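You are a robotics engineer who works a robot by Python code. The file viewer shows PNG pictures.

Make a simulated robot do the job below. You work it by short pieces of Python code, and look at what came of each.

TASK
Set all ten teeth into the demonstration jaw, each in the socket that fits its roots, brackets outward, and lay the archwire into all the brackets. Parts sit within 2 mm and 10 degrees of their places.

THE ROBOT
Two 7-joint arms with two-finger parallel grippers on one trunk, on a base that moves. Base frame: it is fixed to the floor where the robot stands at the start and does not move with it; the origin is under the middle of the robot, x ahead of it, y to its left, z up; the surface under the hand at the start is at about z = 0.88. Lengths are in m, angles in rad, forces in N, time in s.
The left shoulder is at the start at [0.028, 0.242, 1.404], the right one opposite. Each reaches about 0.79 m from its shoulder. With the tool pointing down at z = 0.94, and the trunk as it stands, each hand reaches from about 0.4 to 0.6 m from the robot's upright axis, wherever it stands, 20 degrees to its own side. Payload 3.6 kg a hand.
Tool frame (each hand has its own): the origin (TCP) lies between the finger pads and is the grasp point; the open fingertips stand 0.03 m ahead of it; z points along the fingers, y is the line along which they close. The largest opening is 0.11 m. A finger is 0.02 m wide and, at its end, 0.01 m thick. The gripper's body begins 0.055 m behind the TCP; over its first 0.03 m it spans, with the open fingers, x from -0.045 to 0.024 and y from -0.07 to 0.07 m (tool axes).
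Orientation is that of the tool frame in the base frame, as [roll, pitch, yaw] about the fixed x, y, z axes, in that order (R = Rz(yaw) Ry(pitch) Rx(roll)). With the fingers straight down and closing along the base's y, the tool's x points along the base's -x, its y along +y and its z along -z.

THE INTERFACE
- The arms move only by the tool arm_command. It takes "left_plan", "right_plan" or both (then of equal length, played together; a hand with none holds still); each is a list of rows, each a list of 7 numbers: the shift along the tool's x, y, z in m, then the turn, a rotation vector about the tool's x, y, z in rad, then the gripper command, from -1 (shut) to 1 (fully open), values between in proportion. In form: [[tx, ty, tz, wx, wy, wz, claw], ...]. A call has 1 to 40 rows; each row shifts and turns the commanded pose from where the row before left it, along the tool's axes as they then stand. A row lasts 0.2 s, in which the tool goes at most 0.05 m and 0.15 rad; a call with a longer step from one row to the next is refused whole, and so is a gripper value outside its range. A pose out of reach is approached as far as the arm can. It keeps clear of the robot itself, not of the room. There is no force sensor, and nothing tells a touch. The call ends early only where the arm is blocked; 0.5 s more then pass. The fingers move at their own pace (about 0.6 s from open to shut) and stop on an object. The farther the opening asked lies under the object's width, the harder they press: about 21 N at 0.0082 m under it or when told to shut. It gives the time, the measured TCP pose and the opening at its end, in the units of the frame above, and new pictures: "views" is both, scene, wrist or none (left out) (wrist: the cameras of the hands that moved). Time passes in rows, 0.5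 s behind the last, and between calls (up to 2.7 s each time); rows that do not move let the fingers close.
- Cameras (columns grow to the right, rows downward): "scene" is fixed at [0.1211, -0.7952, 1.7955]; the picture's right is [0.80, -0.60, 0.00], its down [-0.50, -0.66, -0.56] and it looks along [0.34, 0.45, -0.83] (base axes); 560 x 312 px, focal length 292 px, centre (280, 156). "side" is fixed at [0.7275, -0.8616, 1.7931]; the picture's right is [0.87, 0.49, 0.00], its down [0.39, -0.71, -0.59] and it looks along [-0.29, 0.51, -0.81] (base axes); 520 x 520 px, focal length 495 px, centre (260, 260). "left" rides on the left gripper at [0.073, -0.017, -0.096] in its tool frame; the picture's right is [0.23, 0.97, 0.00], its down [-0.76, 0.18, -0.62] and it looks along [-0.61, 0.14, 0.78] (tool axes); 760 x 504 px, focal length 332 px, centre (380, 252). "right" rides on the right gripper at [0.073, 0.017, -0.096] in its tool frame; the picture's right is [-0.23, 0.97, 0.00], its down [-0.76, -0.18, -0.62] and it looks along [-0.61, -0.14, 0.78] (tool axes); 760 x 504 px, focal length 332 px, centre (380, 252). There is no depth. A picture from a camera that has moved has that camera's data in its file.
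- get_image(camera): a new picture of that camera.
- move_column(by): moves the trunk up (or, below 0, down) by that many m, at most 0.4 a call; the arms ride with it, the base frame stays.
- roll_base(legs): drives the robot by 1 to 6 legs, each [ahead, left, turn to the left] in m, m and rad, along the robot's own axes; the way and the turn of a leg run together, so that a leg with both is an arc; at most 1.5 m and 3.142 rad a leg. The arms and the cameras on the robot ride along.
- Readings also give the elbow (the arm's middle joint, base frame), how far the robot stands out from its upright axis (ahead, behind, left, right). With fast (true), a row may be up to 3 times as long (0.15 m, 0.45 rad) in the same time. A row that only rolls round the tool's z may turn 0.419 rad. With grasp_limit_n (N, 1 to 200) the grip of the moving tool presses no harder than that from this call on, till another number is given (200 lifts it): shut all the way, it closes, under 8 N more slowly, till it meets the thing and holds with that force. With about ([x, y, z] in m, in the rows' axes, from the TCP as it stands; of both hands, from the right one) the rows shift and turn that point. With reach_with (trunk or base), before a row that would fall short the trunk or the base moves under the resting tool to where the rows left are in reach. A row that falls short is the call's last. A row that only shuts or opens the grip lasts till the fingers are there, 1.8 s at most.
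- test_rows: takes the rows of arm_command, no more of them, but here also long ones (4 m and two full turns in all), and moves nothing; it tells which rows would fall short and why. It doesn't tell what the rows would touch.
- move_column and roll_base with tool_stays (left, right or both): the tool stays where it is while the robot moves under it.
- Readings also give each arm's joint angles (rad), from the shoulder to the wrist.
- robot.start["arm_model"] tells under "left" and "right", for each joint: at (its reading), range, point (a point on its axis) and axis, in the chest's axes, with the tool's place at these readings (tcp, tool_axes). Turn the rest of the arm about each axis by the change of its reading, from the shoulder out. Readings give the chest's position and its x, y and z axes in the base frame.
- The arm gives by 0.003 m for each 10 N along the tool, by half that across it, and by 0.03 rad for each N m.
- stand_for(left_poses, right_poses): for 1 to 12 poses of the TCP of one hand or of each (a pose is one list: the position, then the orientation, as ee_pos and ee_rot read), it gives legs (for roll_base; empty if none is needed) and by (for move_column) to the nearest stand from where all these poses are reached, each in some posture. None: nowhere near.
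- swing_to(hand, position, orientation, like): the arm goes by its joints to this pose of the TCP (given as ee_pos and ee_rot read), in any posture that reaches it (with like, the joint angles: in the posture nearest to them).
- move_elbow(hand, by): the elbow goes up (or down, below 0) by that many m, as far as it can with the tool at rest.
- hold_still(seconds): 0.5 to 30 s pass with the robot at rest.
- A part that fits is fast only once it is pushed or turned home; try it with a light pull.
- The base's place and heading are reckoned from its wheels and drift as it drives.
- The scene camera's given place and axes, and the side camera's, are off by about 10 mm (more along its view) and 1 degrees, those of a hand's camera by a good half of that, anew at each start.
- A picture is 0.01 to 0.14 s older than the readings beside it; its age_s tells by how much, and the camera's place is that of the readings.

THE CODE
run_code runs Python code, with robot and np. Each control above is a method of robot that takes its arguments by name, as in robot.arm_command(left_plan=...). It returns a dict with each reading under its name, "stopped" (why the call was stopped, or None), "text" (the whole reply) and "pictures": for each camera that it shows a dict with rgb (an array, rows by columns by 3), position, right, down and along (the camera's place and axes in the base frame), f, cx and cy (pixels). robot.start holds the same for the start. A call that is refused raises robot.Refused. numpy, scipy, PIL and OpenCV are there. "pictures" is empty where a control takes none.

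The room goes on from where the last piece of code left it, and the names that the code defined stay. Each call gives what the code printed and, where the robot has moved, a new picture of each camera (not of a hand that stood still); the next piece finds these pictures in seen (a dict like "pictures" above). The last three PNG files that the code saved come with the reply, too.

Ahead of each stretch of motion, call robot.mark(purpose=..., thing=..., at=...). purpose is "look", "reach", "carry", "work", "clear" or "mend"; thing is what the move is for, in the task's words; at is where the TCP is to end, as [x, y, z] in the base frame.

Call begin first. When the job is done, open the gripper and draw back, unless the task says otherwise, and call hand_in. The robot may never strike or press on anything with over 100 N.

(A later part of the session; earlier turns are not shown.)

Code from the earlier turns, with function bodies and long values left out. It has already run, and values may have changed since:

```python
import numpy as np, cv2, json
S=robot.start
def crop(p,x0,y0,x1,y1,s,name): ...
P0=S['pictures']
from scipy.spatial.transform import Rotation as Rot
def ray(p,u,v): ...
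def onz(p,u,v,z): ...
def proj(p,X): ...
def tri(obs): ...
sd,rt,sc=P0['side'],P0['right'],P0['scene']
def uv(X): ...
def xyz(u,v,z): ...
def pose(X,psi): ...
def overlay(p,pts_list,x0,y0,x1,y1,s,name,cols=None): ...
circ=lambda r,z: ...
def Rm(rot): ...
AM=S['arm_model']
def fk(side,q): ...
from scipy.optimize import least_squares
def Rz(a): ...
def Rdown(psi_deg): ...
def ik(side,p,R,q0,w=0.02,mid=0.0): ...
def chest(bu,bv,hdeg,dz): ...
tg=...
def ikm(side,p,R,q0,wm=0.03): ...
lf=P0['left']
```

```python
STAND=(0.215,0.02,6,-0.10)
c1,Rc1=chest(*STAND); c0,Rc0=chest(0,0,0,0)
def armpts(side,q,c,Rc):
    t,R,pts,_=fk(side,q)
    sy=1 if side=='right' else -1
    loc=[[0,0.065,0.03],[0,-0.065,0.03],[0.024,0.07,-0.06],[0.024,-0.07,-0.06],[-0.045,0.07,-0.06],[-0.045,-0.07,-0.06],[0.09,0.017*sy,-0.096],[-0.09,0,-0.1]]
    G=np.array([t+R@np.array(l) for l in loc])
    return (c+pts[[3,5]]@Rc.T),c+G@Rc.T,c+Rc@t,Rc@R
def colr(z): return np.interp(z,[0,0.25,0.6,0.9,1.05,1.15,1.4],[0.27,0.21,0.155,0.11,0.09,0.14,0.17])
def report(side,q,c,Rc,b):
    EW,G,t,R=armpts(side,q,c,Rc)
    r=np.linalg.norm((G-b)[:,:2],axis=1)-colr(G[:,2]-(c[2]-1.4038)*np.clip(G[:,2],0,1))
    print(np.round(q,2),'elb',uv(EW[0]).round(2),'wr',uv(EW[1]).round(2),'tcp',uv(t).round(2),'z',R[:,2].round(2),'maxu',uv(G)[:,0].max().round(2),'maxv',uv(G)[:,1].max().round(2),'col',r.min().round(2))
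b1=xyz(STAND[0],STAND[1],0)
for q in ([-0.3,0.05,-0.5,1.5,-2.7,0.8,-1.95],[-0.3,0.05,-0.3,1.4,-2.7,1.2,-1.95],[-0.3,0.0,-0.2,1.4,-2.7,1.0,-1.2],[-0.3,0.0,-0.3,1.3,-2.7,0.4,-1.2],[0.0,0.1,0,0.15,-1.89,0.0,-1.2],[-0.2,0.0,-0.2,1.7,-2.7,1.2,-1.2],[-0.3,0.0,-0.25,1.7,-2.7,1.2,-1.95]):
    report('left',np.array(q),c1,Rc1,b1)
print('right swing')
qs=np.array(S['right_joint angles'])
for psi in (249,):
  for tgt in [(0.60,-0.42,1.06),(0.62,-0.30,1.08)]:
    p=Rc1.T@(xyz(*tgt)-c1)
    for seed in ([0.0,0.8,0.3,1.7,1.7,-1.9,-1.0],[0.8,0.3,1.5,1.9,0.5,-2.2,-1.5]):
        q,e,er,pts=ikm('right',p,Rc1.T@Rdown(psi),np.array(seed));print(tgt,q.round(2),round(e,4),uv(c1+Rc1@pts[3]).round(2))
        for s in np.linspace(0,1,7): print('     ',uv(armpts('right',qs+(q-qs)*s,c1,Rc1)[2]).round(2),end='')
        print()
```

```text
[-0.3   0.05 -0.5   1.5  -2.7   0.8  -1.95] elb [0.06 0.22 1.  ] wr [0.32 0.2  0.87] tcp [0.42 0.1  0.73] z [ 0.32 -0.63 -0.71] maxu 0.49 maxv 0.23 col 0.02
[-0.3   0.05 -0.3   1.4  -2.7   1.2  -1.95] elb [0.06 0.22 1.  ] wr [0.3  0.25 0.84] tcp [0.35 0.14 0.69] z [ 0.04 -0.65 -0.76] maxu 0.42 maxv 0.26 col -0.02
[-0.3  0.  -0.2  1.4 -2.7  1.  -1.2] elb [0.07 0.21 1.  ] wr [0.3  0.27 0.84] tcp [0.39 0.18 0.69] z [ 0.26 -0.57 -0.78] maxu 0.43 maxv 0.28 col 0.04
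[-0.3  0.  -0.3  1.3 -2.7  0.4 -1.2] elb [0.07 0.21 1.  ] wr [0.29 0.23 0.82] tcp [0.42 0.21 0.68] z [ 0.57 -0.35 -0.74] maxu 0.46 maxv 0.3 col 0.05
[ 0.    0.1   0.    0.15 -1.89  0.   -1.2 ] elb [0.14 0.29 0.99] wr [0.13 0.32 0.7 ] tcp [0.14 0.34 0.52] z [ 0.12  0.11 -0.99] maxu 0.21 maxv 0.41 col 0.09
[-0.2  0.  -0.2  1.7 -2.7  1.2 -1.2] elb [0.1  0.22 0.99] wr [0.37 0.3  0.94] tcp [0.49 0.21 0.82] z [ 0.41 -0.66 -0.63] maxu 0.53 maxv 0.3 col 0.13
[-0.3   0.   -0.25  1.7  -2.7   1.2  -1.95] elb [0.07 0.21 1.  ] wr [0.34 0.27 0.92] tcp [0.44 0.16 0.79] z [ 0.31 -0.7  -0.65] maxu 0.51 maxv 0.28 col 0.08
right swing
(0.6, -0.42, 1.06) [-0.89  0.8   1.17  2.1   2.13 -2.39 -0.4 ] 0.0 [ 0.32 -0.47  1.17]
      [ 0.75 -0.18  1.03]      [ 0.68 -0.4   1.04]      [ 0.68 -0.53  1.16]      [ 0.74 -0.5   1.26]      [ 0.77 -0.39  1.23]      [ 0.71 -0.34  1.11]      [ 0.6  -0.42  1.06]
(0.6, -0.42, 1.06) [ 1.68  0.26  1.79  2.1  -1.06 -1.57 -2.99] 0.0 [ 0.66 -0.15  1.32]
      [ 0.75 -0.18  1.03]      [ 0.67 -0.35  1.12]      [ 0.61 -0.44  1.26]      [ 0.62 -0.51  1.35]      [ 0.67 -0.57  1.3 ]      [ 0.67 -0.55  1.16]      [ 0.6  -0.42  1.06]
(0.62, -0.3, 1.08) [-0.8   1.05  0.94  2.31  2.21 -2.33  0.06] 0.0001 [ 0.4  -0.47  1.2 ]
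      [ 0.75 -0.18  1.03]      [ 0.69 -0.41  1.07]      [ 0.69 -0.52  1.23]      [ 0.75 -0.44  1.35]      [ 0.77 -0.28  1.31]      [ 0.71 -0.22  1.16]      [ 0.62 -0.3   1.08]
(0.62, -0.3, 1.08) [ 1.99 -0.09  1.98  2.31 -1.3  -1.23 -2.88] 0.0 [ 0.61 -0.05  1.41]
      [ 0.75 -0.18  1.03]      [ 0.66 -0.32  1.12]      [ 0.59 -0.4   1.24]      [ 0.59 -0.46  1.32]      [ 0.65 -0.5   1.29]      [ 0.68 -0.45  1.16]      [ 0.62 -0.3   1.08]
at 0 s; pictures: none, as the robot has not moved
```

```python
SH=np.array([0.0194,-0.2416,0.0002]);EL=np.array([0.0292,0,-0.3119]);FA=np.array([-0.029,0,-0.288])
RG=np.array(AM['right']['range'])
def rv(a,q): return Rot.from_rotvec(np.array(a,float)*q).as_matrix()
from scipy.optimize import brentq
def wrap(a): return (a+np.pi)%(2*np.pi)-np.pi
def sweep(p,R,br,phis):
    W=p-R[:,2]*0.19-SH;d=np.linalg.norm(W)
    g=lambda q:np.linalg.norm(EL+rv([0,-1,0],q)@FA)-d
    if g(0.0)<0 or g(2.7)>0: return None
    q4=brentq(g,0,2.7);R4=rv([0,-1,0],q4);w0=EL+R4@FA;w0n=w0/d;e0=EL-(EL@w0n)*w0n;e0/=np.linalg.norm(e0)
    Wn=W/d;dn=np.array([0,0,-1.])-Wn*(-Wn[2]);dn/=np.linalg.norm(dn);out=np.cross(Wn,-dn)
    res=[]
    for ph in phis:
        e=dn*np.cos(ph)+out*np.sin(ph)
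        Rs=np.c_[Wn,e,np.cross(Wn,e)]@np.c_[w0n,e0,np.cross(w0n,e0)].T
        a=Rot.from_matrix(Rs).as_euler('YXZ');q1,q2,q3=-a
        Rw=(Rs@R4).T@R@np.diag([-1,1,-1.])
        cq=(Rw[2,2]-0.25)/0.75
        if cq<-1: res.append(np.full(7,np.nan));continue
        q6=br*np.arccos(min(cq,1));R6=rv([0,-0.866,-0.5],q6)
        q5=-wrap(np.arctan2(Rw[1,2],Rw[0,2])-np.arctan2(R6[1,2],R6[0,2]))
        R7=(rv([0,0,-1],q5)@R6).T@Rw;q7=-np.arctan2(R7[1,0],R7[0,0])
        res.append(np.array([q1,q2,q3,q4,q5,q6,q7]))
    return np.array(res)
phis=np.radians(np.arange(-80,101,5))
def scan(st,tgs,br):
    c,Rc=chest(*st);print('stand',st,'branch',br)
    for k,(t,psi) in tgs.items():
        r=sweep(Rc.T@(xyz(*t)-c),Rc.T@Rdown(psi),br,phis)
        if r is None: print('  ',k,'far');continue
        m=np.minimum(r-RG[:,0],RG[:,1]-r);mm=np.nan_to_num(m.min(1),nan=-1)
        i=mm.argmax()
        print('  %-5s'%k,''.join('#' if x>0.15 else '+' if x>0.03 else '.' for x in mm),int(np.degrees(phis[i])),r[i].round(2))
tgs={'T0':((0.579,-0.269,0.94),249),'T0h':((0.579,-0.269,1.0),249),'T4':((0.579,-0.571,0.94),249),'T9':((0.641,-0.571,0.94),249),'wire':((0.70,-0.42,0.93),249),'mid':((0.66,-0.1,1.0),249),'LM':((0.765,0.17,0.96),174),'LMh':((0.765,0.17,1.0),174),'RM':((0.765,0.05,0.96),324),'F':((0.69,0.11,0.96),249),'Fh':((0.69,0.11,1.0),249)}
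print(' '*7,''.join('|' if abs(x)<1e-6 else ' ' for x in phis))
for st in [(0.215,0.02,6,-0.10),(0.2,0.02,15,-0.03)]:
    for br in(1,-1): scan(st,tgs,br)
```

```text
|                    
stand (0.215, 0.02, 6, -0.1) branch 1
  T0    .........+............+#+......++##+. 90 [-0.94  1.1   0.46  2.29 -2.64  1.62  2.02]
  T0h   +.....+........................+++... 75 [-0.83  0.95  0.64  2.41 -2.74  2.04  1.74]
  T4    ######################+......+###+... -55 [ 0.75  0.57  1.87  1.48  1.57  2.1  -0.78]
  T9    #####################+......+######+. -55 [ 0.79  0.6   1.77  1.28  1.6   2.03 -0.55]
  wire  ######################+......+####### -80 [ 1.16  0.21  1.82  1.59  1.47  1.72 -0.37]
  mid   .........................+....+###### 85 [ 0.91  1.18 -1.17  2.13 -2.48  1.81  2.39]
  LM    ...........++++##+++........++####### 100 [ 1.41  0.19 -1.8   0.89 -1.98  1.48 -2.64]
  LMh   ............+++#####++......++####### 100 [ 1.48  0.23 -1.79  0.98 -1.98  1.56 -2.63]
  RM    ..........++##########+......+####### 100 [ 1.42  0.6  -1.8   1.38 -2.07  1.45  1.12]
  F     ............+++++++####+.....+####### 85 [ 1.25  0.5  -1.56  1.52 -2.38  1.69  2.58]
  Fh    ......................+#+....+####### 85 [ 1.31  0.52 -1.53  1.58 -2.37  1.77  2.56]
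stand (0.215, 0.02, 6, -0.1) branch -1
  T0    .........+............+############+. 40 [-0.45  0.41  0.54  2.29  1.65 -2.56 -0.16]
  T0h   +.....+...................++++++++... 50 [-0.51  0.63  0.6   2.41  2.05 -2.7   0.2 ]
  T4    #################################+... -45 [ 0.62  0.54  1.8   1.48  0.08 -2.24 -2.32]
  T9    ###################################+. 45 [-0.41  0.77  1.04  1.28  1.49 -2.12 -1.3 ]
  wire  ##################################### 55 [-0.35  0.81  0.62  1.59  1.58 -2.07 -0.79]
  mid   .........................+########### 55 [ 0.32  0.85 -0.38  2.13  1.94 -2.48  0.58]
  LM    ...........++++###################### 85 [ 1.3   0.2  -1.54  0.89  1.85 -1.63  1.41]
  LMh   ............+++###################### 90 [ 1.4   0.24 -1.61  0.98  1.97 -1.67  1.47]
  RM    ..........++######################### 85 [ 1.23  0.62 -1.48  1.38  1.8  -1.67 -1.13]
  F     ............+++++++################## 85 [ 1.25  0.5  -1.56  1.52  1.78 -1.69  0.46]
  Fh    ......................+############## 85 [ 1.31  0.52 -1.53  1.58  1.88 -1.77  0.52]
stand (0.2, 0.02, 15, -0.03) branch 1
  T0    ####++++++++++#########+........+++++ 14 [-0.29 -0.06  0.9   2.13  2.45  2.4   0.47]
  T0h   ####+++++++..........+##+.......+++.. -80 [ 1.14 -0.15  2.03  2.28  1.67  1.82 -0.64]
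  T4    ####################+.......+#####++. -20 [ 0.14  0.54  1.91  1.23  2.14  2.1  -0.42]
  T9    ###################++......++######## -25 [ 0.24  0.66  1.83  1.02  2.13  1.96 -0.25]
  wire  ####################++......++####### -55 [ 0.73  0.33  1.81  1.41  1.79  1.86 -0.25]
  mid   ..........++.........+##+.....++##### 95 [ 0.55  1.32 -1.05  2.09 -2.47  1.49  2.54]
  LM    .......++++####+++.........++######## 100 [ 1.28  0.37 -1.78  0.91 -1.99  1.34 -2.57]
  LMh   ........+++#######++........+######## 100 [ 1.35  0.43 -1.78  1.04 -2.01  1.41 -2.54]
  RM    .......+++###########+......++####### 100 [ 1.23  0.77 -1.73  1.35 -2.13  1.31  1.17]
  F     ..........+++#########+......+####### 10 [ 0.4   0.09 -0.19  1.5   2.41  2.37  1.51]
  Fh    ...........++##########+.....+####### 85 [ 1.13  0.7  -1.49  1.6  -2.42  1.63  2.63]
stand (0.2, 0.02, 15, -0.03) branch -1
  T0    ####++++++++++#####################++ 25 [-0.4   0.03  0.81  2.13  1.19 -2.32 -0.75]
  T0h   ####+++++++..........+###########++.. -80 [ 1.14 -0.15  2.03  2.28 -0.32 -1.82 -2.64]
  T4    +#################################++. 25 [-0.34  0.48  1.48  1.23  1.1  -2.06 -1.69]
  T9    ##################################### 20 [-0.22  0.64  1.41  1.02  0.98 -1.97 -1.72]
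  wire  ##################################### 40 [-0.31  0.56  0.89  1.41  1.26 -1.99 -1.11]
  mid   ..........++.........+############### 45 [-0.09  0.66  0.02  2.09  1.6  -2.39  0.26]
  LM    .......++++########################## 90 [ 1.2   0.38 -1.6   0.91  1.79 -1.43  1.35]
  LMh   ........+++########################## 90 [ 1.26  0.44 -1.59  1.04  1.83 -1.52  1.44]
  RM    .......+++########################### 85 [ 1.01  0.77 -1.37  1.35  1.65 -1.52 -1.21]
  F     ..........+++######################## 70 [ 0.85  0.62 -1.18  1.5   1.53 -1.75  0.4 ]
  Fh    ...........++######################## 65 [ 0.84  0.63 -1.05  1.6   1.61 -1.94  0.49]
at 0 s; pictures: none, as the robot has not moved
```

```python
STAND=(0.205,0.02,12,-0.06)
c1,Rc1=chest(*STAND);b1=xyz(STAND[0],STAND[1],0)
scan(STAND,tgs,-1)
ql=np.array(S['left_joint angles'])
for q in ([-0.35,0.05,-0.3,1.6,-2.6,1.0,-1.4],[-0.45,0.05,-0.3,1.8,-2.6,1.0,-1.4],[-0.45,0.05,-0.25,1.7,-2.6,1.2,-1.4]):
    q=np.array(q);print('final at stand');report('left',q,c1,Rc1,b1)
    print(' path at start')
    for s in np.linspace(0,1,9): report('left',ql+(q-ql)*s,c0,Rc0,np.zeros(3))
```

```text
stand (0.205, 0.02, 12, -0.06) branch -1
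  T0    #+++++++++++++#####################++ 25 [-0.38  0.1   0.75  2.21  1.37 -2.52 -0.55]
  T0h   ##+++++++...............+########+... -80 [ 1.18 -0.22  1.93  2.35 -0.37 -1.89 -2.59]
  T4    +################################++.. 35 [-0.45  0.52  1.35  1.34  1.31 -2.13 -1.51]
  T9    ###################################++ 35 [-0.35  0.68  1.22  1.14  1.26 -2.03 -1.51]
  wire  ##################################### 45 [-0.34  0.64  0.8   1.5   1.39 -2.06 -0.97]
  mid   .......................+############# 50 [ 0.03  0.77 -0.11  2.12  1.75 -2.43  0.41]
  LM    .........+++######################### 90 [ 1.26  0.33 -1.61  0.93  1.83 -1.5   1.38]
  LMh   ..........+++######################## 90 [ 1.32  0.38 -1.6   1.04  1.89 -1.59  1.47]
  RM    ........+++########################## 85 [ 1.1   0.73 -1.42  1.39  1.71 -1.59 -1.17]
  F     ...........++######################## 70 [ 0.93  0.58 -1.21  1.53  1.61 -1.83  0.45]
  Fh    ...........+++.....++################ 70 [ 0.99  0.61 -1.19  1.61  1.71 -1.94  0.54]
final at stand
[-0.35  0.05 -0.3   1.6  -2.6   1.   -1.4 ] elb [0.02 0.2  1.04] wr [0.27 0.26 0.92] tcp [0.39 0.18 0.79] z [ 0.39 -0.63 -0.67] maxu 0.43 maxv 0.27 col 0.04
 path at start
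[ 1.77  0.01 -1.8   1.7  -1.89  1.58 -1.95] elb [0.24 0.32 1.45] wr [0.34 0.06 1.39] tcp [0.34 0.06 1.2 ] z [ 0.  0. -1.] maxu 0.43 maxv 0.14 col 0.11
[ 1.5   0.02 -1.61  1.69 -1.98  1.51 -1.88] elb [0.24 0.32 1.37] wr [0.34 0.05 1.36] tcp [ 0.33 -0.    1.18] z [-0.15 -0.25 -0.96] maxu 0.42 maxv 0.09 col 0.1
[ 1.24  0.02 -1.43  1.68 -2.07  1.44 -1.81] elb [0.22 0.32 1.3 ] wr [0.34 0.06 1.34] tcp [ 0.33 -0.04  1.18] z [-0.25 -0.49 -0.84] maxu 0.41 maxv 0.06 col 0.11
[ 0.98  0.03 -1.24  1.67 -2.16  1.36 -1.75] elb [0.19 0.31 1.23] wr [0.35 0.08 1.3 ] tcp [ 0.34 -0.06  1.17] z [-0.28 -0.69 -0.67] maxu 0.42 maxv 0.05 col 0.13
[ 0.71  0.03 -1.05  1.65 -2.24  1.29 -1.68] elb [0.14 0.3  1.17] wr [0.34 0.1  1.25] tcp [ 0.36 -0.06  1.15] z [-0.22 -0.83 -0.52] maxu 0.44 maxv 0.07 col 0.14
[ 0.44  0.04 -0.86  1.64 -2.33  1.22 -1.61] elb [0.08 0.28 1.13] wr [0.33 0.14 1.19] tcp [ 0.37 -0.03  1.11] z [-0.08 -0.9  -0.42] maxu 0.44 maxv 0.1 col 0.16
[ 0.18  0.04 -0.68  1.63 -2.42  1.14 -1.54] elb [0.01 0.26 1.1 ] wr [0.28 0.17 1.11] tcp [0.36 0.01 1.03] z [ 0.08 -0.9  -0.42] maxu 0.43 maxv 0.14 col 0.17
[-0.08  0.05 -0.49  1.61 -2.51  1.07 -1.47] elb [-0.07  0.23  1.09] wr [0.22 0.2  1.04] tcp [0.31 0.06 0.94] z [ 0.2  -0.83 -0.52] maxu 0.38 maxv 0.17 col 0.12
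[-0.35  0.05 -0.3   1.6  -2.6   1.   -1.4 ] elb [-0.14  0.21  1.1 ] wr [0.12 0.22 0.98] tcp [0.21 0.11 0.85] z [ 0.25 -0.69 -0.67] maxu 0.26 maxv 0.22 col 0.04
final at stand
[-0.45  0.05 -0.3   1.8  -2.6   1.   -1.4 ] elb [-0.    0.18  1.05] wr [0.26 0.25 0.96] tcp [0.39 0.17 0.84] z [ 0.46 -0.64 -0.61] maxu 0.44 maxv 0.26 col 0.04
 path at start
[ 1.77  0.01 -1.8   1.7  -1.89  1.58 -1.95] elb [0.24 0.32 1.45] wr [0.34 0.06 1.39] tcp [0.34 0.06 1.2 ] z [ 0.  0. -1.] maxu 0.43 maxv 0.14 col 0.11
[ 1.49  0.02 -1.61  1.72 -1.98  1.51 -1.88] elb [0.24 0.32 1.37] wr [0.33 0.05 1.36] tcp [ 0.32 -0.01  1.18] z [-0.17 -0.25 -0.95] maxu 0.41 maxv 0.09 col 0.09
[ 1.21  0.02 -1.43  1.73 -2.07  1.44 -1.81] elb [0.22 0.32 1.29] wr [0.33 0.05 1.33] tcp [ 0.31 -0.05  1.18] z [-0.29 -0.49 -0.82] maxu 0.4 maxv 0.05 col 0.1
[ 0.94  0.03 -1.24  1.74 -2.16  1.36 -1.75] elb [0.18 0.31 1.22] wr [0.33 0.07 1.3 ] tcp [ 0.31 -0.08  1.18] z [-0.33 -0.7  -0.64] maxu 0.4 maxv 0.03 col 0.11
[ 0.66  0.03 -1.05  1.75 -2.24  1.29 -1.68] elb [0.13 0.29 1.16] wr [0.32 0.09 1.26] tcp [ 0.33 -0.07  1.17] z [-0.26 -0.85 -0.46] maxu 0.41 maxv 0.05 col 0.11
[ 0.38  0.04 -0.86  1.76 -2.33  1.22 -1.61] elb [0.06 0.27 1.12] wr [0.3  0.13 1.2 ] tcp [ 0.34 -0.05  1.14] z [-0.11 -0.93 -0.35] maxu 0.41 maxv 0.08 col 0.12
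[ 0.1   0.04 -0.68  1.78 -2.42  1.14 -1.54] elb [-0.01  0.25  1.09] wr [0.26 0.16 1.14] tcp [ 0.34 -0.    1.07] z [ 0.08 -0.94 -0.34] maxu 0.41 maxv 0.12 col 0.13
[-0.17  0.05 -0.49  1.79 -2.51  1.07 -1.47] elb [-0.09  0.22  1.09] wr [0.19 0.19 1.07] tcp [0.3  0.05 0.99] z [ 0.24 -0.87 -0.43] maxu 0.36 maxv 0.15 col 0.11
[-0.45  0.05 -0.3   1.8  -2.6   1.   -1.4 ] elb [-0.17  0.2   1.11] wr [0.1  0.21 1.02] tcp [0.21 0.1  0.9 ] z [ 0.32 -0.73 -0.61] maxu 0.27 maxv 0.21 col 0.04
final at stand
[-0.45  0.05 -0.25  1.7  -2.6   1.2  -1.4 ] elb [-0.    0.18  1.05] wr [0.25 0.26 0.93] tcp [0.34 0.15 0.81] z [ 0.28 -0.71 -0.64] maxu 0.39 maxv 0.25 col 0.01
 path at start
[ 1.77  0.01 -1.8   1.7  -1.89  1.58 -1.95] elb [0.24 0.32 1.45] wr [0.34 0.06 1.39] tcp [0.34 0.06 1.2 ] z [ 0.  0. -1.] maxu 0.43 maxv 0.14 col 0.11
[ 1.49  0.02 -1.61  1.7  -1.98  1.53 -1.88] elb [0.24 0.32 1.37] wr [0.34 0.05 1.36] tcp [ 0.32 -0.    1.18] z [-0.17 -0.24 -0.96] maxu 0.41 maxv 0.09 col 0.1
[ 1.21  0.02 -1.41  1.7  -2.07  1.48 -1.81] elb [0.22 0.32 1.29] wr [0.34 0.06 1.34] tcp [ 0.31 -0.05  1.18] z [-0.3  -0.46 -0.83] maxu 0.4 maxv 0.06 col 0.1
[ 0.94  0.03 -1.22  1.7  -2.16  1.44 -1.75] elb [0.18 0.31 1.22] wr [0.34 0.08 1.3 ] tcp [ 0.32 -0.07  1.17] z [-0.35 -0.66 -0.67] maxu 0.41 maxv 0.05 col 0.11
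[ 0.66  0.03 -1.03  1.7  -2.24  1.39 -1.68] elb [0.13 0.29 1.16] wr [0.33 0.1  1.25] tcp [ 0.33 -0.06  1.16] z [-0.3  -0.81 -0.51] maxu 0.42 maxv 0.07 col 0.12
[ 0.38  0.04 -0.83  1.7  -2.33  1.34 -1.61] elb [0.06 0.27 1.12] wr [0.31 0.14 1.19] tcp [ 0.34 -0.03  1.11] z [-0.18 -0.9  -0.4 ] maxu 0.41 maxv 0.09 col 0.12
[ 0.1   0.04 -0.64  1.7  -2.42  1.3  -1.54] elb [-0.01  0.25  1.09] wr [0.27 0.17 1.11] tcp [0.32 0.01 1.04] z [-0.03 -0.92 -0.4 ] maxu 0.39 maxv 0.13 col 0.14
[-0.17  0.05 -0.44  1.7  -2.51  1.25 -1.47] elb [-0.09  0.23  1.09] wr [0.19 0.2  1.04] tcp [0.27 0.05 0.95] z [ 0.09 -0.87 -0.49] maxu 0.33 maxv 0.16 col 0.08
[-0.45  0.05 -0.25  1.7  -2.6   1.2  -1.4 ] elb [-0.17  0.2   1.11] wr [0.09 0.22 0.99] tcp [0.16 0.1  0.87] z [ 0.13 -0.75 -0.64] maxu 0.21 maxv 0.2 col 0.01
at 0 s; pictures: none, as the robot has not moved
```

```python
qL=np.array([-0.35,0.06,-0.27,1.68,-2.6,1.0,-1.4])
report('left',qL,c1,Rc1,b1)
cc=np.array(S['chest position']);Rcc=np.array(S['chest axes']).T
_,_,tL,RL=armpts('left',qL,cc,Rcc)
robot.mark(purpose='clear',thing='idle left hand, out of the way of the jaw and the wall',at=tL.tolist())
r=robot.swing_to(hand='left',position=tL.tolist(),orientation=Rot.from_matrix(RL).as_euler('xyz').tolist(),like=qL.tolist())
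print(r['text'])
```

```text
[-0.35  0.06 -0.27  1.68 -2.6   1.   -1.4 ] elb [0.02 0.2  1.04] wr [0.28 0.28 0.94] tcp [0.4  0.2  0.82] z [ 0.46 -0.61 -0.65] maxu 0.45 maxv 0.3 col 0.07
time_s: 4.0
left_ee_pos: [0.2617, 0.046, 0.8756]
left_ee_rot: [2.974, -0.851, -0.911]
left_width: 0.1101
left_joint angles: [-0.344, 0.082, -0.291, 1.677, -2.583, 0.976, -1.375]
left_elbow: [-0.058, 0.2625, 1.1048]
right_ee_pos: [0.3899, -0.4158, 1.1325]
right_ee_rot: [3.14, 0.001, 3.14]
right_width: 0.1102
right_joint angles: [0.855, -0.276, 0.949, 1.848, 1.019, 2.768, 0.752]
right_elbow: [0.2669, -0.1777, 1.2117]
trunk travel left (down, up): [-0.517, 0.246]
robot x, y, heading: [-0.0009, -0.0027, 0.001]
stands out: [0.448, 0.287, 0.317, 0.486]
chest position: [0.0089, 0.0003, 1.404]
chest axes: [[0.9997, 0.0, -0.0229], [0.0, 1.0, 0.0001], [0.0229, -0.0001, 0.9997]]
at 4 s; pictures: scene, left, side
```

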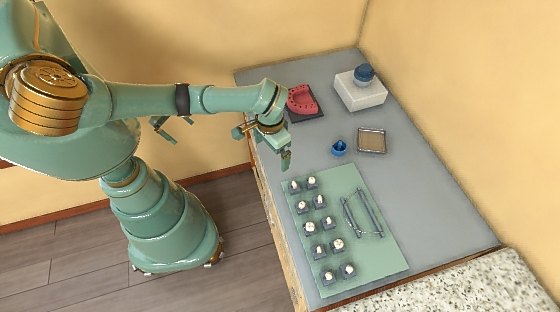

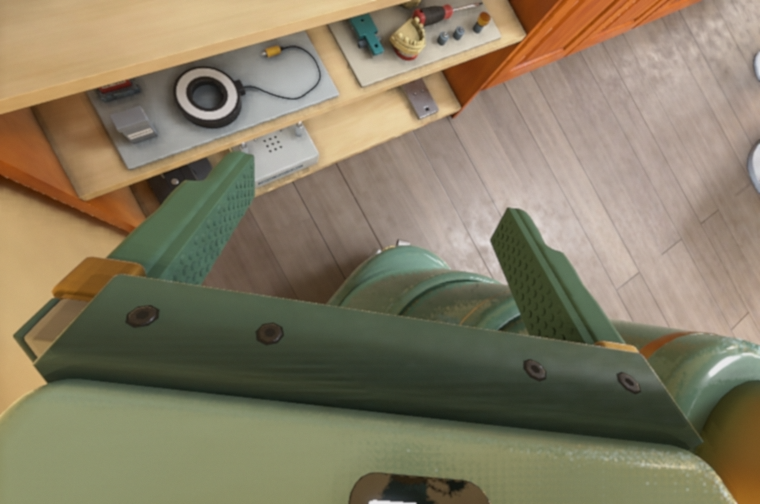

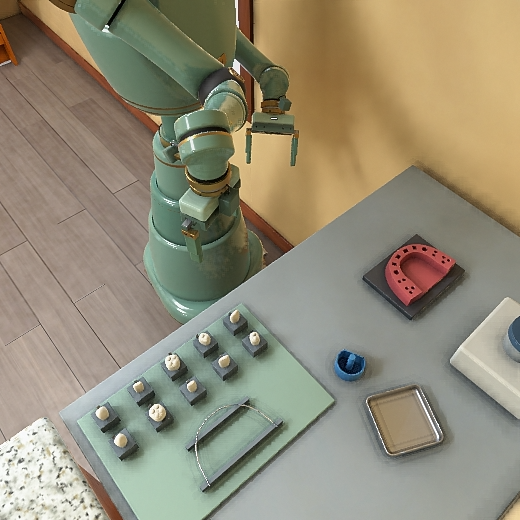

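```python
LOG=[]
def keep(r,tag=''):
    p=r['pictures'].get('right')
    if p is None:
        r2=robot.get_image(camera='right');p=r2['pictures']['right']
    e=dict(tag=tag,p=p,pos=np.array(r['right_ee_pos']),R=Rm(r['right_ee_rot']),w=r['right_width'],q=np.array(r['right_joint angles']),cp=np.array(r['chest position']),cR=np.array(r['chest axes']).T,base=r['robot x, y, heading'])
    LOG.append(e);return len(LOG)-1
keep(S,'start')
robot.mark(purpose='reach',thing='teeth: stand from where teeth and jaw are in reach',at=[0.666,-0.38,1.072])
r=robot.roll_base(legs=[[0.1935,-0.0718,0.208]])
print(r['text'])
if not r['stopped']:
    keep(r,'after roll')
    r=robot.move_column(by=-0.06);print(r['text']);keep(r,'after column')
```

```text
time_s: 6.5
left_ee_pos: [0.4456, 0.0492, 0.8745]
left_ee_rot: [2.976, -0.852, -0.705]
left_width: 0.1101
left_joint angles: [-0.342, 0.082, -0.293, 1.677, -2.585, 0.977, -1.375]
left_elbow: [0.0892, 0.1901, 1.1027]
right_ee_pos: [0.6664, -0.3765, 1.1332]
right_ee_rot: [-3.141, 0.0, -2.934]
right_width: 0.1102
right_joint angles: [0.855, -0.276, 0.949, 1.848, 1.018, 2.768, 0.752]
right_elbow: [0.4956, -0.1676, 1.2091]
trunk travel left (down, up): [-0.518, 0.246]
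robot x, y, heading: [0.2004, -0.0504, 0.206]
stands out: [0.447, 0.308, 0.317, 0.486]
chest position: [0.2053, -0.0477, 1.4041]
chest axes: [[0.9782, 0.2066, -0.022], [-0.2067, 0.9784, 0.0], [0.0215, 0.0046, 0.9998]]
time_s: 7.8
left_ee_pos: [0.4457, 0.0472, 0.8162]
left_ee_rot: [2.976, -0.85, -0.703]
left_width: 0.1101
left_joint angles: [-0.204, 0.363, -0.628, 1.696, -2.501, 0.677, -0.937]
left_elbow: [0.1162, 0.2748, 1.0507]
right_ee_pos: [0.6662, -0.3763, 1.0738]
right_ee_rot: [-3.141, 0.0, -2.934]
right_width: 0.1102
right_joint angles: [0.901, -0.302, 0.991, 1.878, 1.035, 2.7, 0.763]
right_elbow: [0.5034, -0.1604, 1.157]
trunk travel left (down, up): [-0.458, 0.306]
robot x, y, heading: [0.2002, -0.0503, 0.206]
stands out: [0.447, 0.308, 0.41, 0.486]
chest position: [0.2152, -0.0471, 1.3449]
chest axes: [[0.9775, 0.2063, -0.0433], [-0.2065, 0.9785, 0.0001], [0.0424, 0.0088, 0.9991]]
at 8 s; pictures: scene, right, left, side
```

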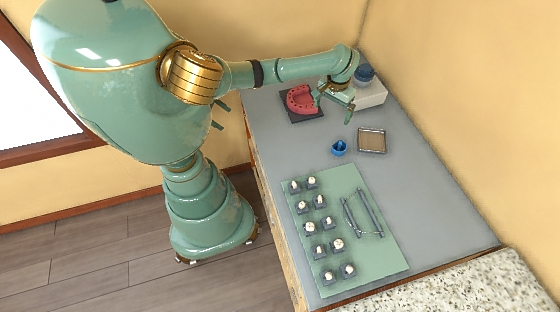

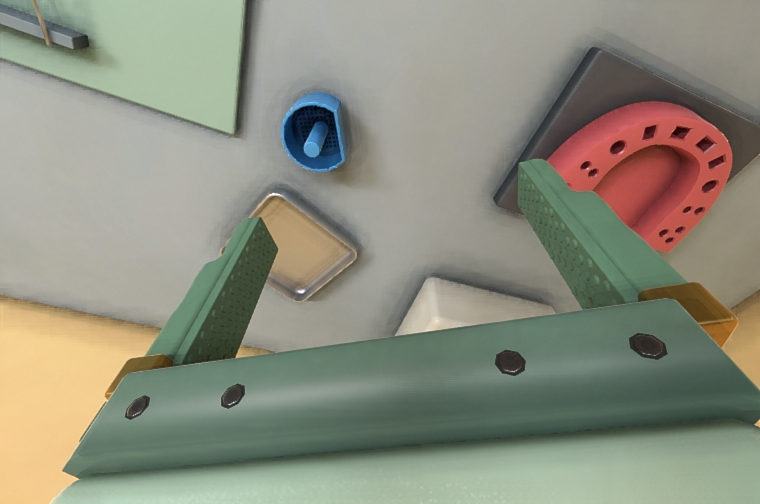

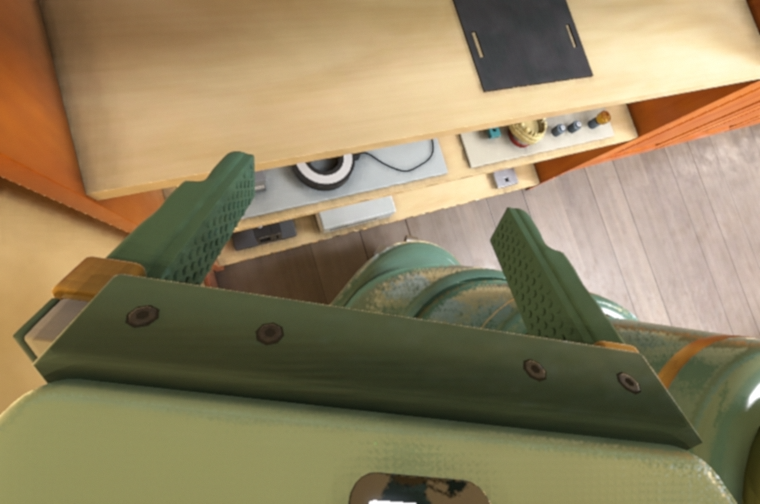

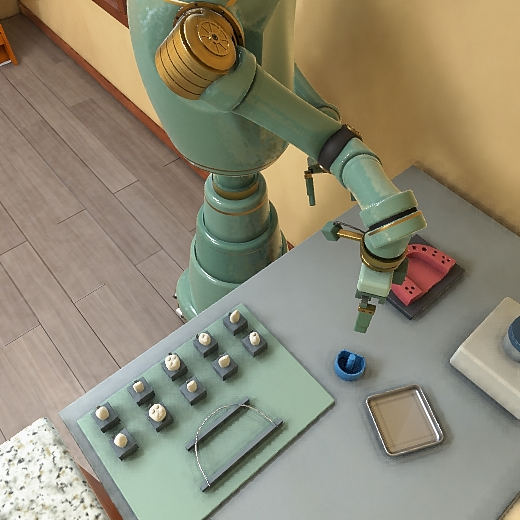

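```python
crop(LOG[2]['p'],540,80,750,270,5,'a.png')
crop(LOG[1]['p'],490,70,700,260,5,'b.png')
crop(LOG[1]['p'],0,0,380,200,3,'c.png')
print(uv(np.array(r['left_elbow'])))
for e in LOG:
    p=e['p'];print(e['R'].T@(np.array(p['position'])-e['pos']),[ (e['R'].T@np.array(p[k])).round(4) for k in('right','down','along')])
```

```text
[0.011  0.2982 1.0507]
[ 0.075   0.0173 -0.0965] [array([-0.2249,  0.9744,  0.0026]), array([-0.763 , -0.1745, -0.6223]), array([-0.6059, -0.142 ,  0.7827])]
[ 0.0754  0.0184 -0.0972] [array([-0.2285,  0.9736, -0.0004]), array([-0.7614, -0.1789, -0.623 ]), array([-0.6066, -0.1421,  0.7822])]
[ 0.0749  0.0176 -0.0963] [array([-0.226 ,  0.9741,  0.0014]), array([-0.7628, -0.1761, -0.6223]), array([-0.606 , -0.1417,  0.7828])]
at 8 s; pictures: a.png, b.png, c.png
```

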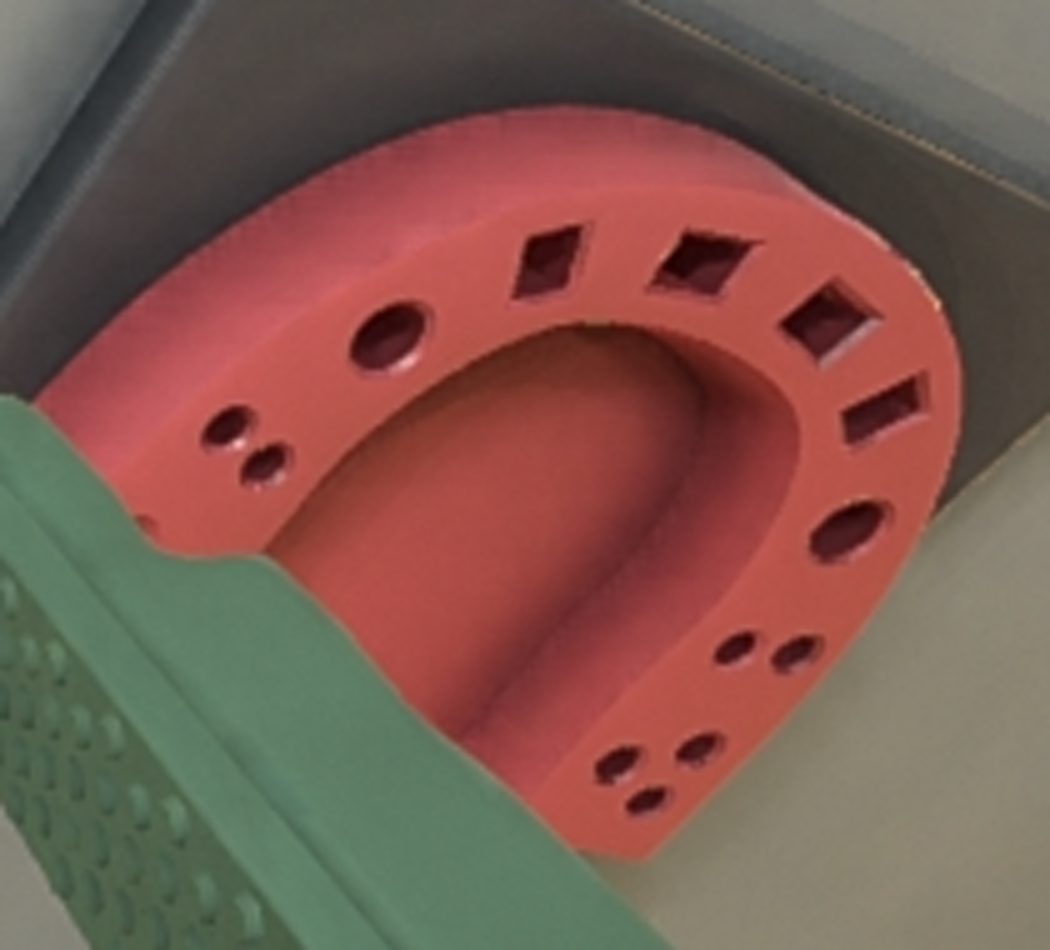

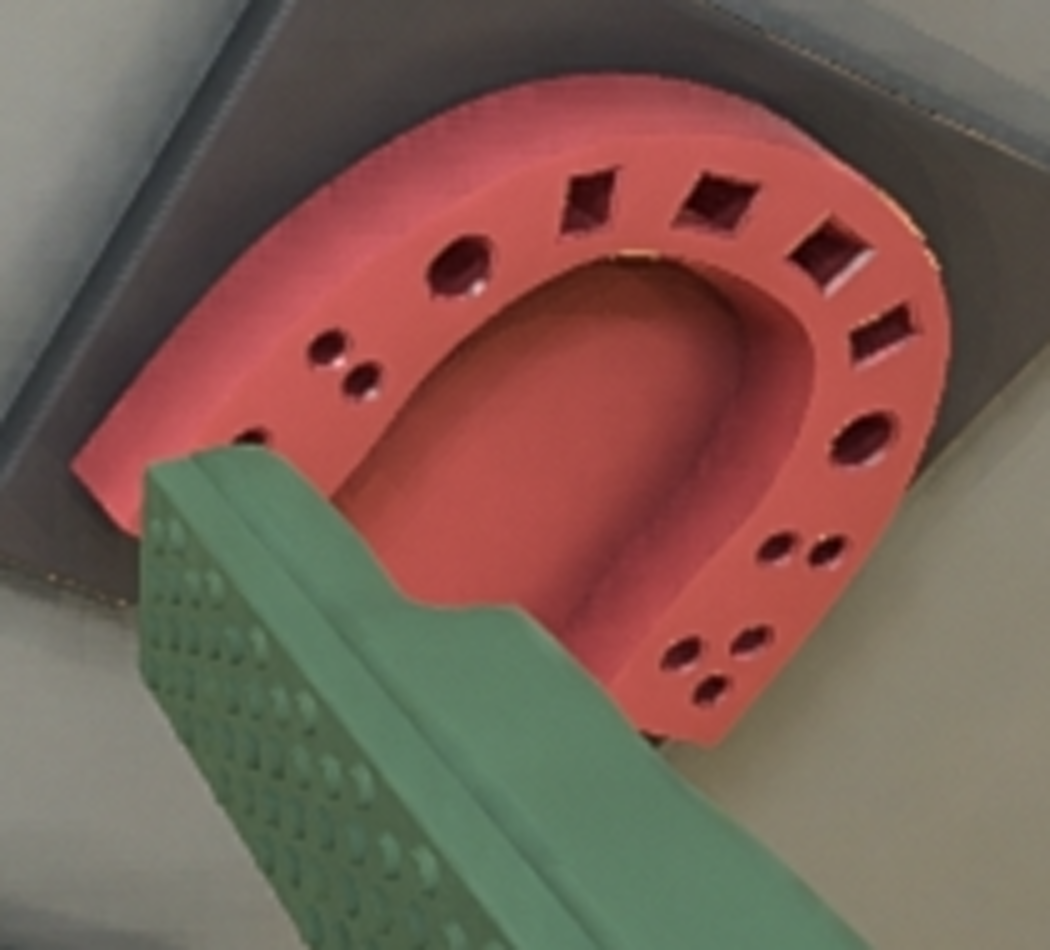

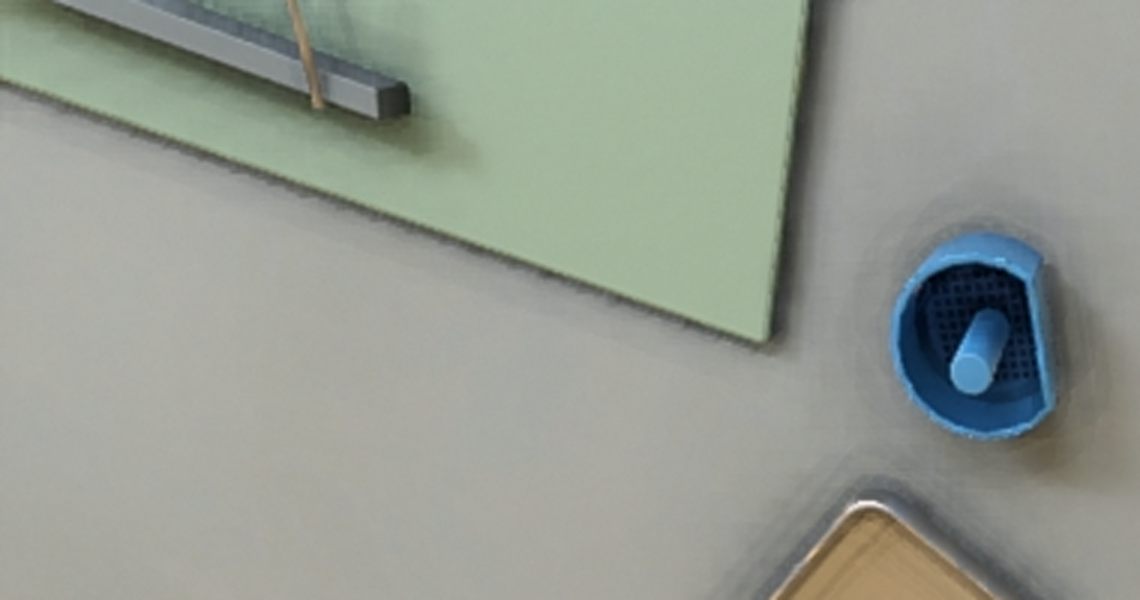

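```python
for e in LOG:
    p=e['p'];t,R,_,_=fk('right',e['q'])
    print(e['tag'],p['position'],p['right'],p['down'],p['along'],'|',e['pos'],e['cp']+e['cR']@t)
g=robot.get_image(camera='right');print(g.keys());print({k:v for k,v in g['pictures']['right'].items() if k!='rgb'});print(g['text'])
print(np.abs(g['pictures']['right']['rgb'].astype(int)-LOG[2]['p']['rgb']).mean())
cC,RC=LOG[2]['cp'],LOG[2]['cR']
qs=LOG[2]['q']
for tgt,psi in [((0.579,-0.42,1.05),249),((0.60,-0.36,1.10),230),((0.65,-0.40,1.08),230)]:
    rs=sweep(RC.T@(xyz(*tgt)-cC),RC.T@Rdown(psi),-1,np.radians([-60,-40,20,40,55]))
    for q in rs:
        if np.isnan(q).any(): continue
        path=np.array([armpts('right',qs+(q-qs)*s,cC,RC)[2] for s in np.linspace(0,1,21)])
        a,b=path[0],path[-1];d=(b-a)/np.linalg.norm(b-a);tt=np.clip((path-a)@d,0,np.linalg.norm(b-a))
        print(tgt,q.round(2),'dev',np.linalg.norm(path-a-np.outer(tt,d),axis=1).max().round(3),'minz',path[:,2].min().round(3))
```

```text
start [ 0.3146 -0.399   1.2287] [ 0.2265  0.974  -0.0008] [ 0.7621 -0.1767  0.6228] [ 0.6065 -0.1417 -0.7823] | [ 0.3897 -0.4163  1.1322] [ 0.389  -0.4159  1.133 ]
after roll [ 0.5888 -0.374   1.2304] [ 0.0229  0.9998 -0.0002] [ 0.7819 -0.0178  0.6231] [ 0.623  -0.0145 -0.7821] | [ 0.6664 -0.3765  1.1332] [ 0.6633 -0.3763  1.1337]
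after column [ 0.5893 -0.3745  1.1701] [ 0.0204  0.9998 -0.002 ] [ 0.7826 -0.0147  0.6224] [ 0.6223 -0.0142 -0.7827] | [ 0.6662 -0.3763  1.0738] [ 0.666  -0.3773  1.0753]
dict_keys(['stopped', 'text', 'taken', 'pictures'])
{'position': array([ 0.5893, -0.3745,  1.1701]), 'right': array([ 0.0204,  0.9998, -0.002 ]), 'down': array([ 0.7826, -0.0147,  0.6224]), 'along': array([ 0.6223, -0.0142, -0.7827]), 'f': 331.6, 'cx': 380.0, 'cy': 252.0, 'age_s': 0.104}
taken
4.666981690336954
(0.579, -0.42, 1.05) [ 0.94  0.31  1.76  2.09 -0.08 -2.45 -2.42] dev 0.323 minz 1.05
(0.579, -0.42, 1.05) [-0.56  0.42  1.25  2.09  2.29 -3.02 -0.23] dev 0.26 minz 1.046
(0.579, -0.42, 1.05) [-0.79  0.5   1.21  2.09  1.96 -2.44 -0.59] dev 0.253 minz 1.047
(0.6, -0.36, 1.1) [ 1.03  0.18  1.55  2.24 -0.02 -2.69 -1.84] dev 0.327 minz 1.075
(0.6, -0.36, 1.1) [-0.77  0.65  1.19  2.24  2.31 -2.7   0.26] dev 0.272 minz 1.06
(0.65, -0.4, 1.08) [ 1.02  0.28  1.57  1.97 -0.1  -2.51 -1.84] dev 0.312 minz 1.075
(0.65, -0.4, 1.08) [-0.7   0.74  1.13  1.97  2.08 -2.51 -0.05] dev 0.258 minz 1.06
at 8 s; pictures: none, as the robot has not moved
```

```python
tgt=xyz(0.585,-0.425,1.05);psi=240
q=sweep(RC.T@(tgt-cC),RC.T@Rdown(psi),-1,np.radians([45]))[0];print(q)
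robot.mark(purpose='reach',thing='first molar',at=tgt.tolist())
try:
    r=robot.swing_to(hand='right',position=tgt.tolist(),orientation=[np.pi,0,float(wrap(np.radians(psi)))],like=q.tolist())
    print(r['text']);print(keep(r,'above T2'),uv(np.array(r['left_elbow'])))
except robot.Refused as e: print('refused',e)
```

```text
[-0.6328  0.4663  1.2343  2.0584  2.0749 -2.7264 -0.3029]
time_s: 14.7
left_ee_pos: [0.4458, 0.0472, 0.8157]
left_ee_rot: [2.976, -0.85, -0.705]
left_width: 0.1101
left_joint angles: [-0.202, 0.363, -0.628, 1.691, -2.496, 0.675, -0.941]
left_elbow: [0.1161, 0.2773, 1.0476]
right_ee_pos: [0.3951, -0.6048, 1.0491]
right_ee_rot: [3.141, -0.001, -2.093]
right_width: 0.1102
right_joint angles: [-0.7, 0.489, 1.223, 2.054, 2.012, -2.59, -0.375]
right_elbow: [0.1523, -0.481, 1.1443]
trunk travel left (down, up): [-0.458, 0.306]
robot x, y, heading: [0.2002, -0.0504, 0.206]
stands out: [0.331, 0.308, 0.41, 0.65]
chest position: [0.2153, -0.0472, 1.3454]
chest axes: [[0.9775, 0.2063, -0.0432], [-0.2065, 0.9785, 0.0002], [0.0423, 0.0088, 0.9991]]
3 [0.0101 0.3005 1.0476]
at 15 s; pictures: scene, right, side
```

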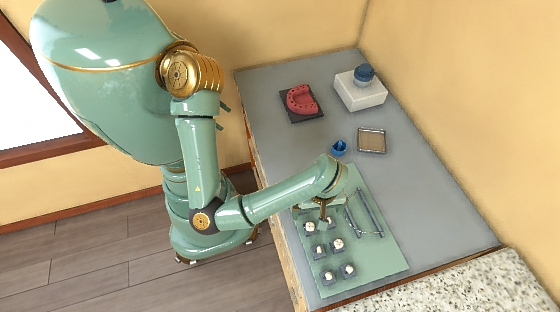

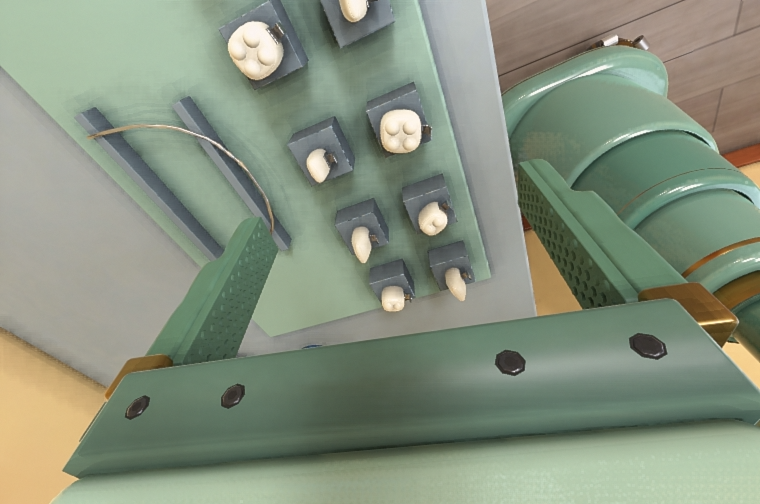

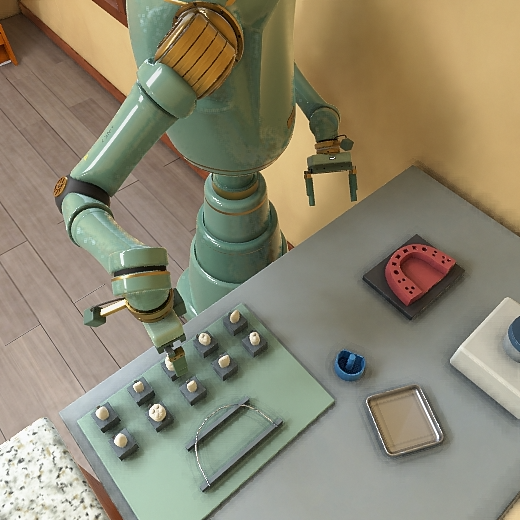

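```python
def avg(i=-1,n=8,cam='right'):
    ims=[robot.get_image(camera=cam)['pictures'][cam]['rgb'].astype(np.float32) for _ in range(n)]
    m=np.mean(ims,0)
    if cam=='right':
        LOG[i]['p']=dict(LOG[i]['p']);LOG[i]['p']['rgb']=np.clip(m+.5,0,255).astype(np.uint8)
    return m
m=avg(3,8)
crop(LOG[3]['p'],210,0,450,190,5,'a.png')
crop(LOG[3]['p'],320,165,500,320,6,'b.png')
crop(LOG[3]['p'],60,80,310,280,5,'c.png')
```

```text
at 15 s; pictures: a.png, b.png, c.png
```

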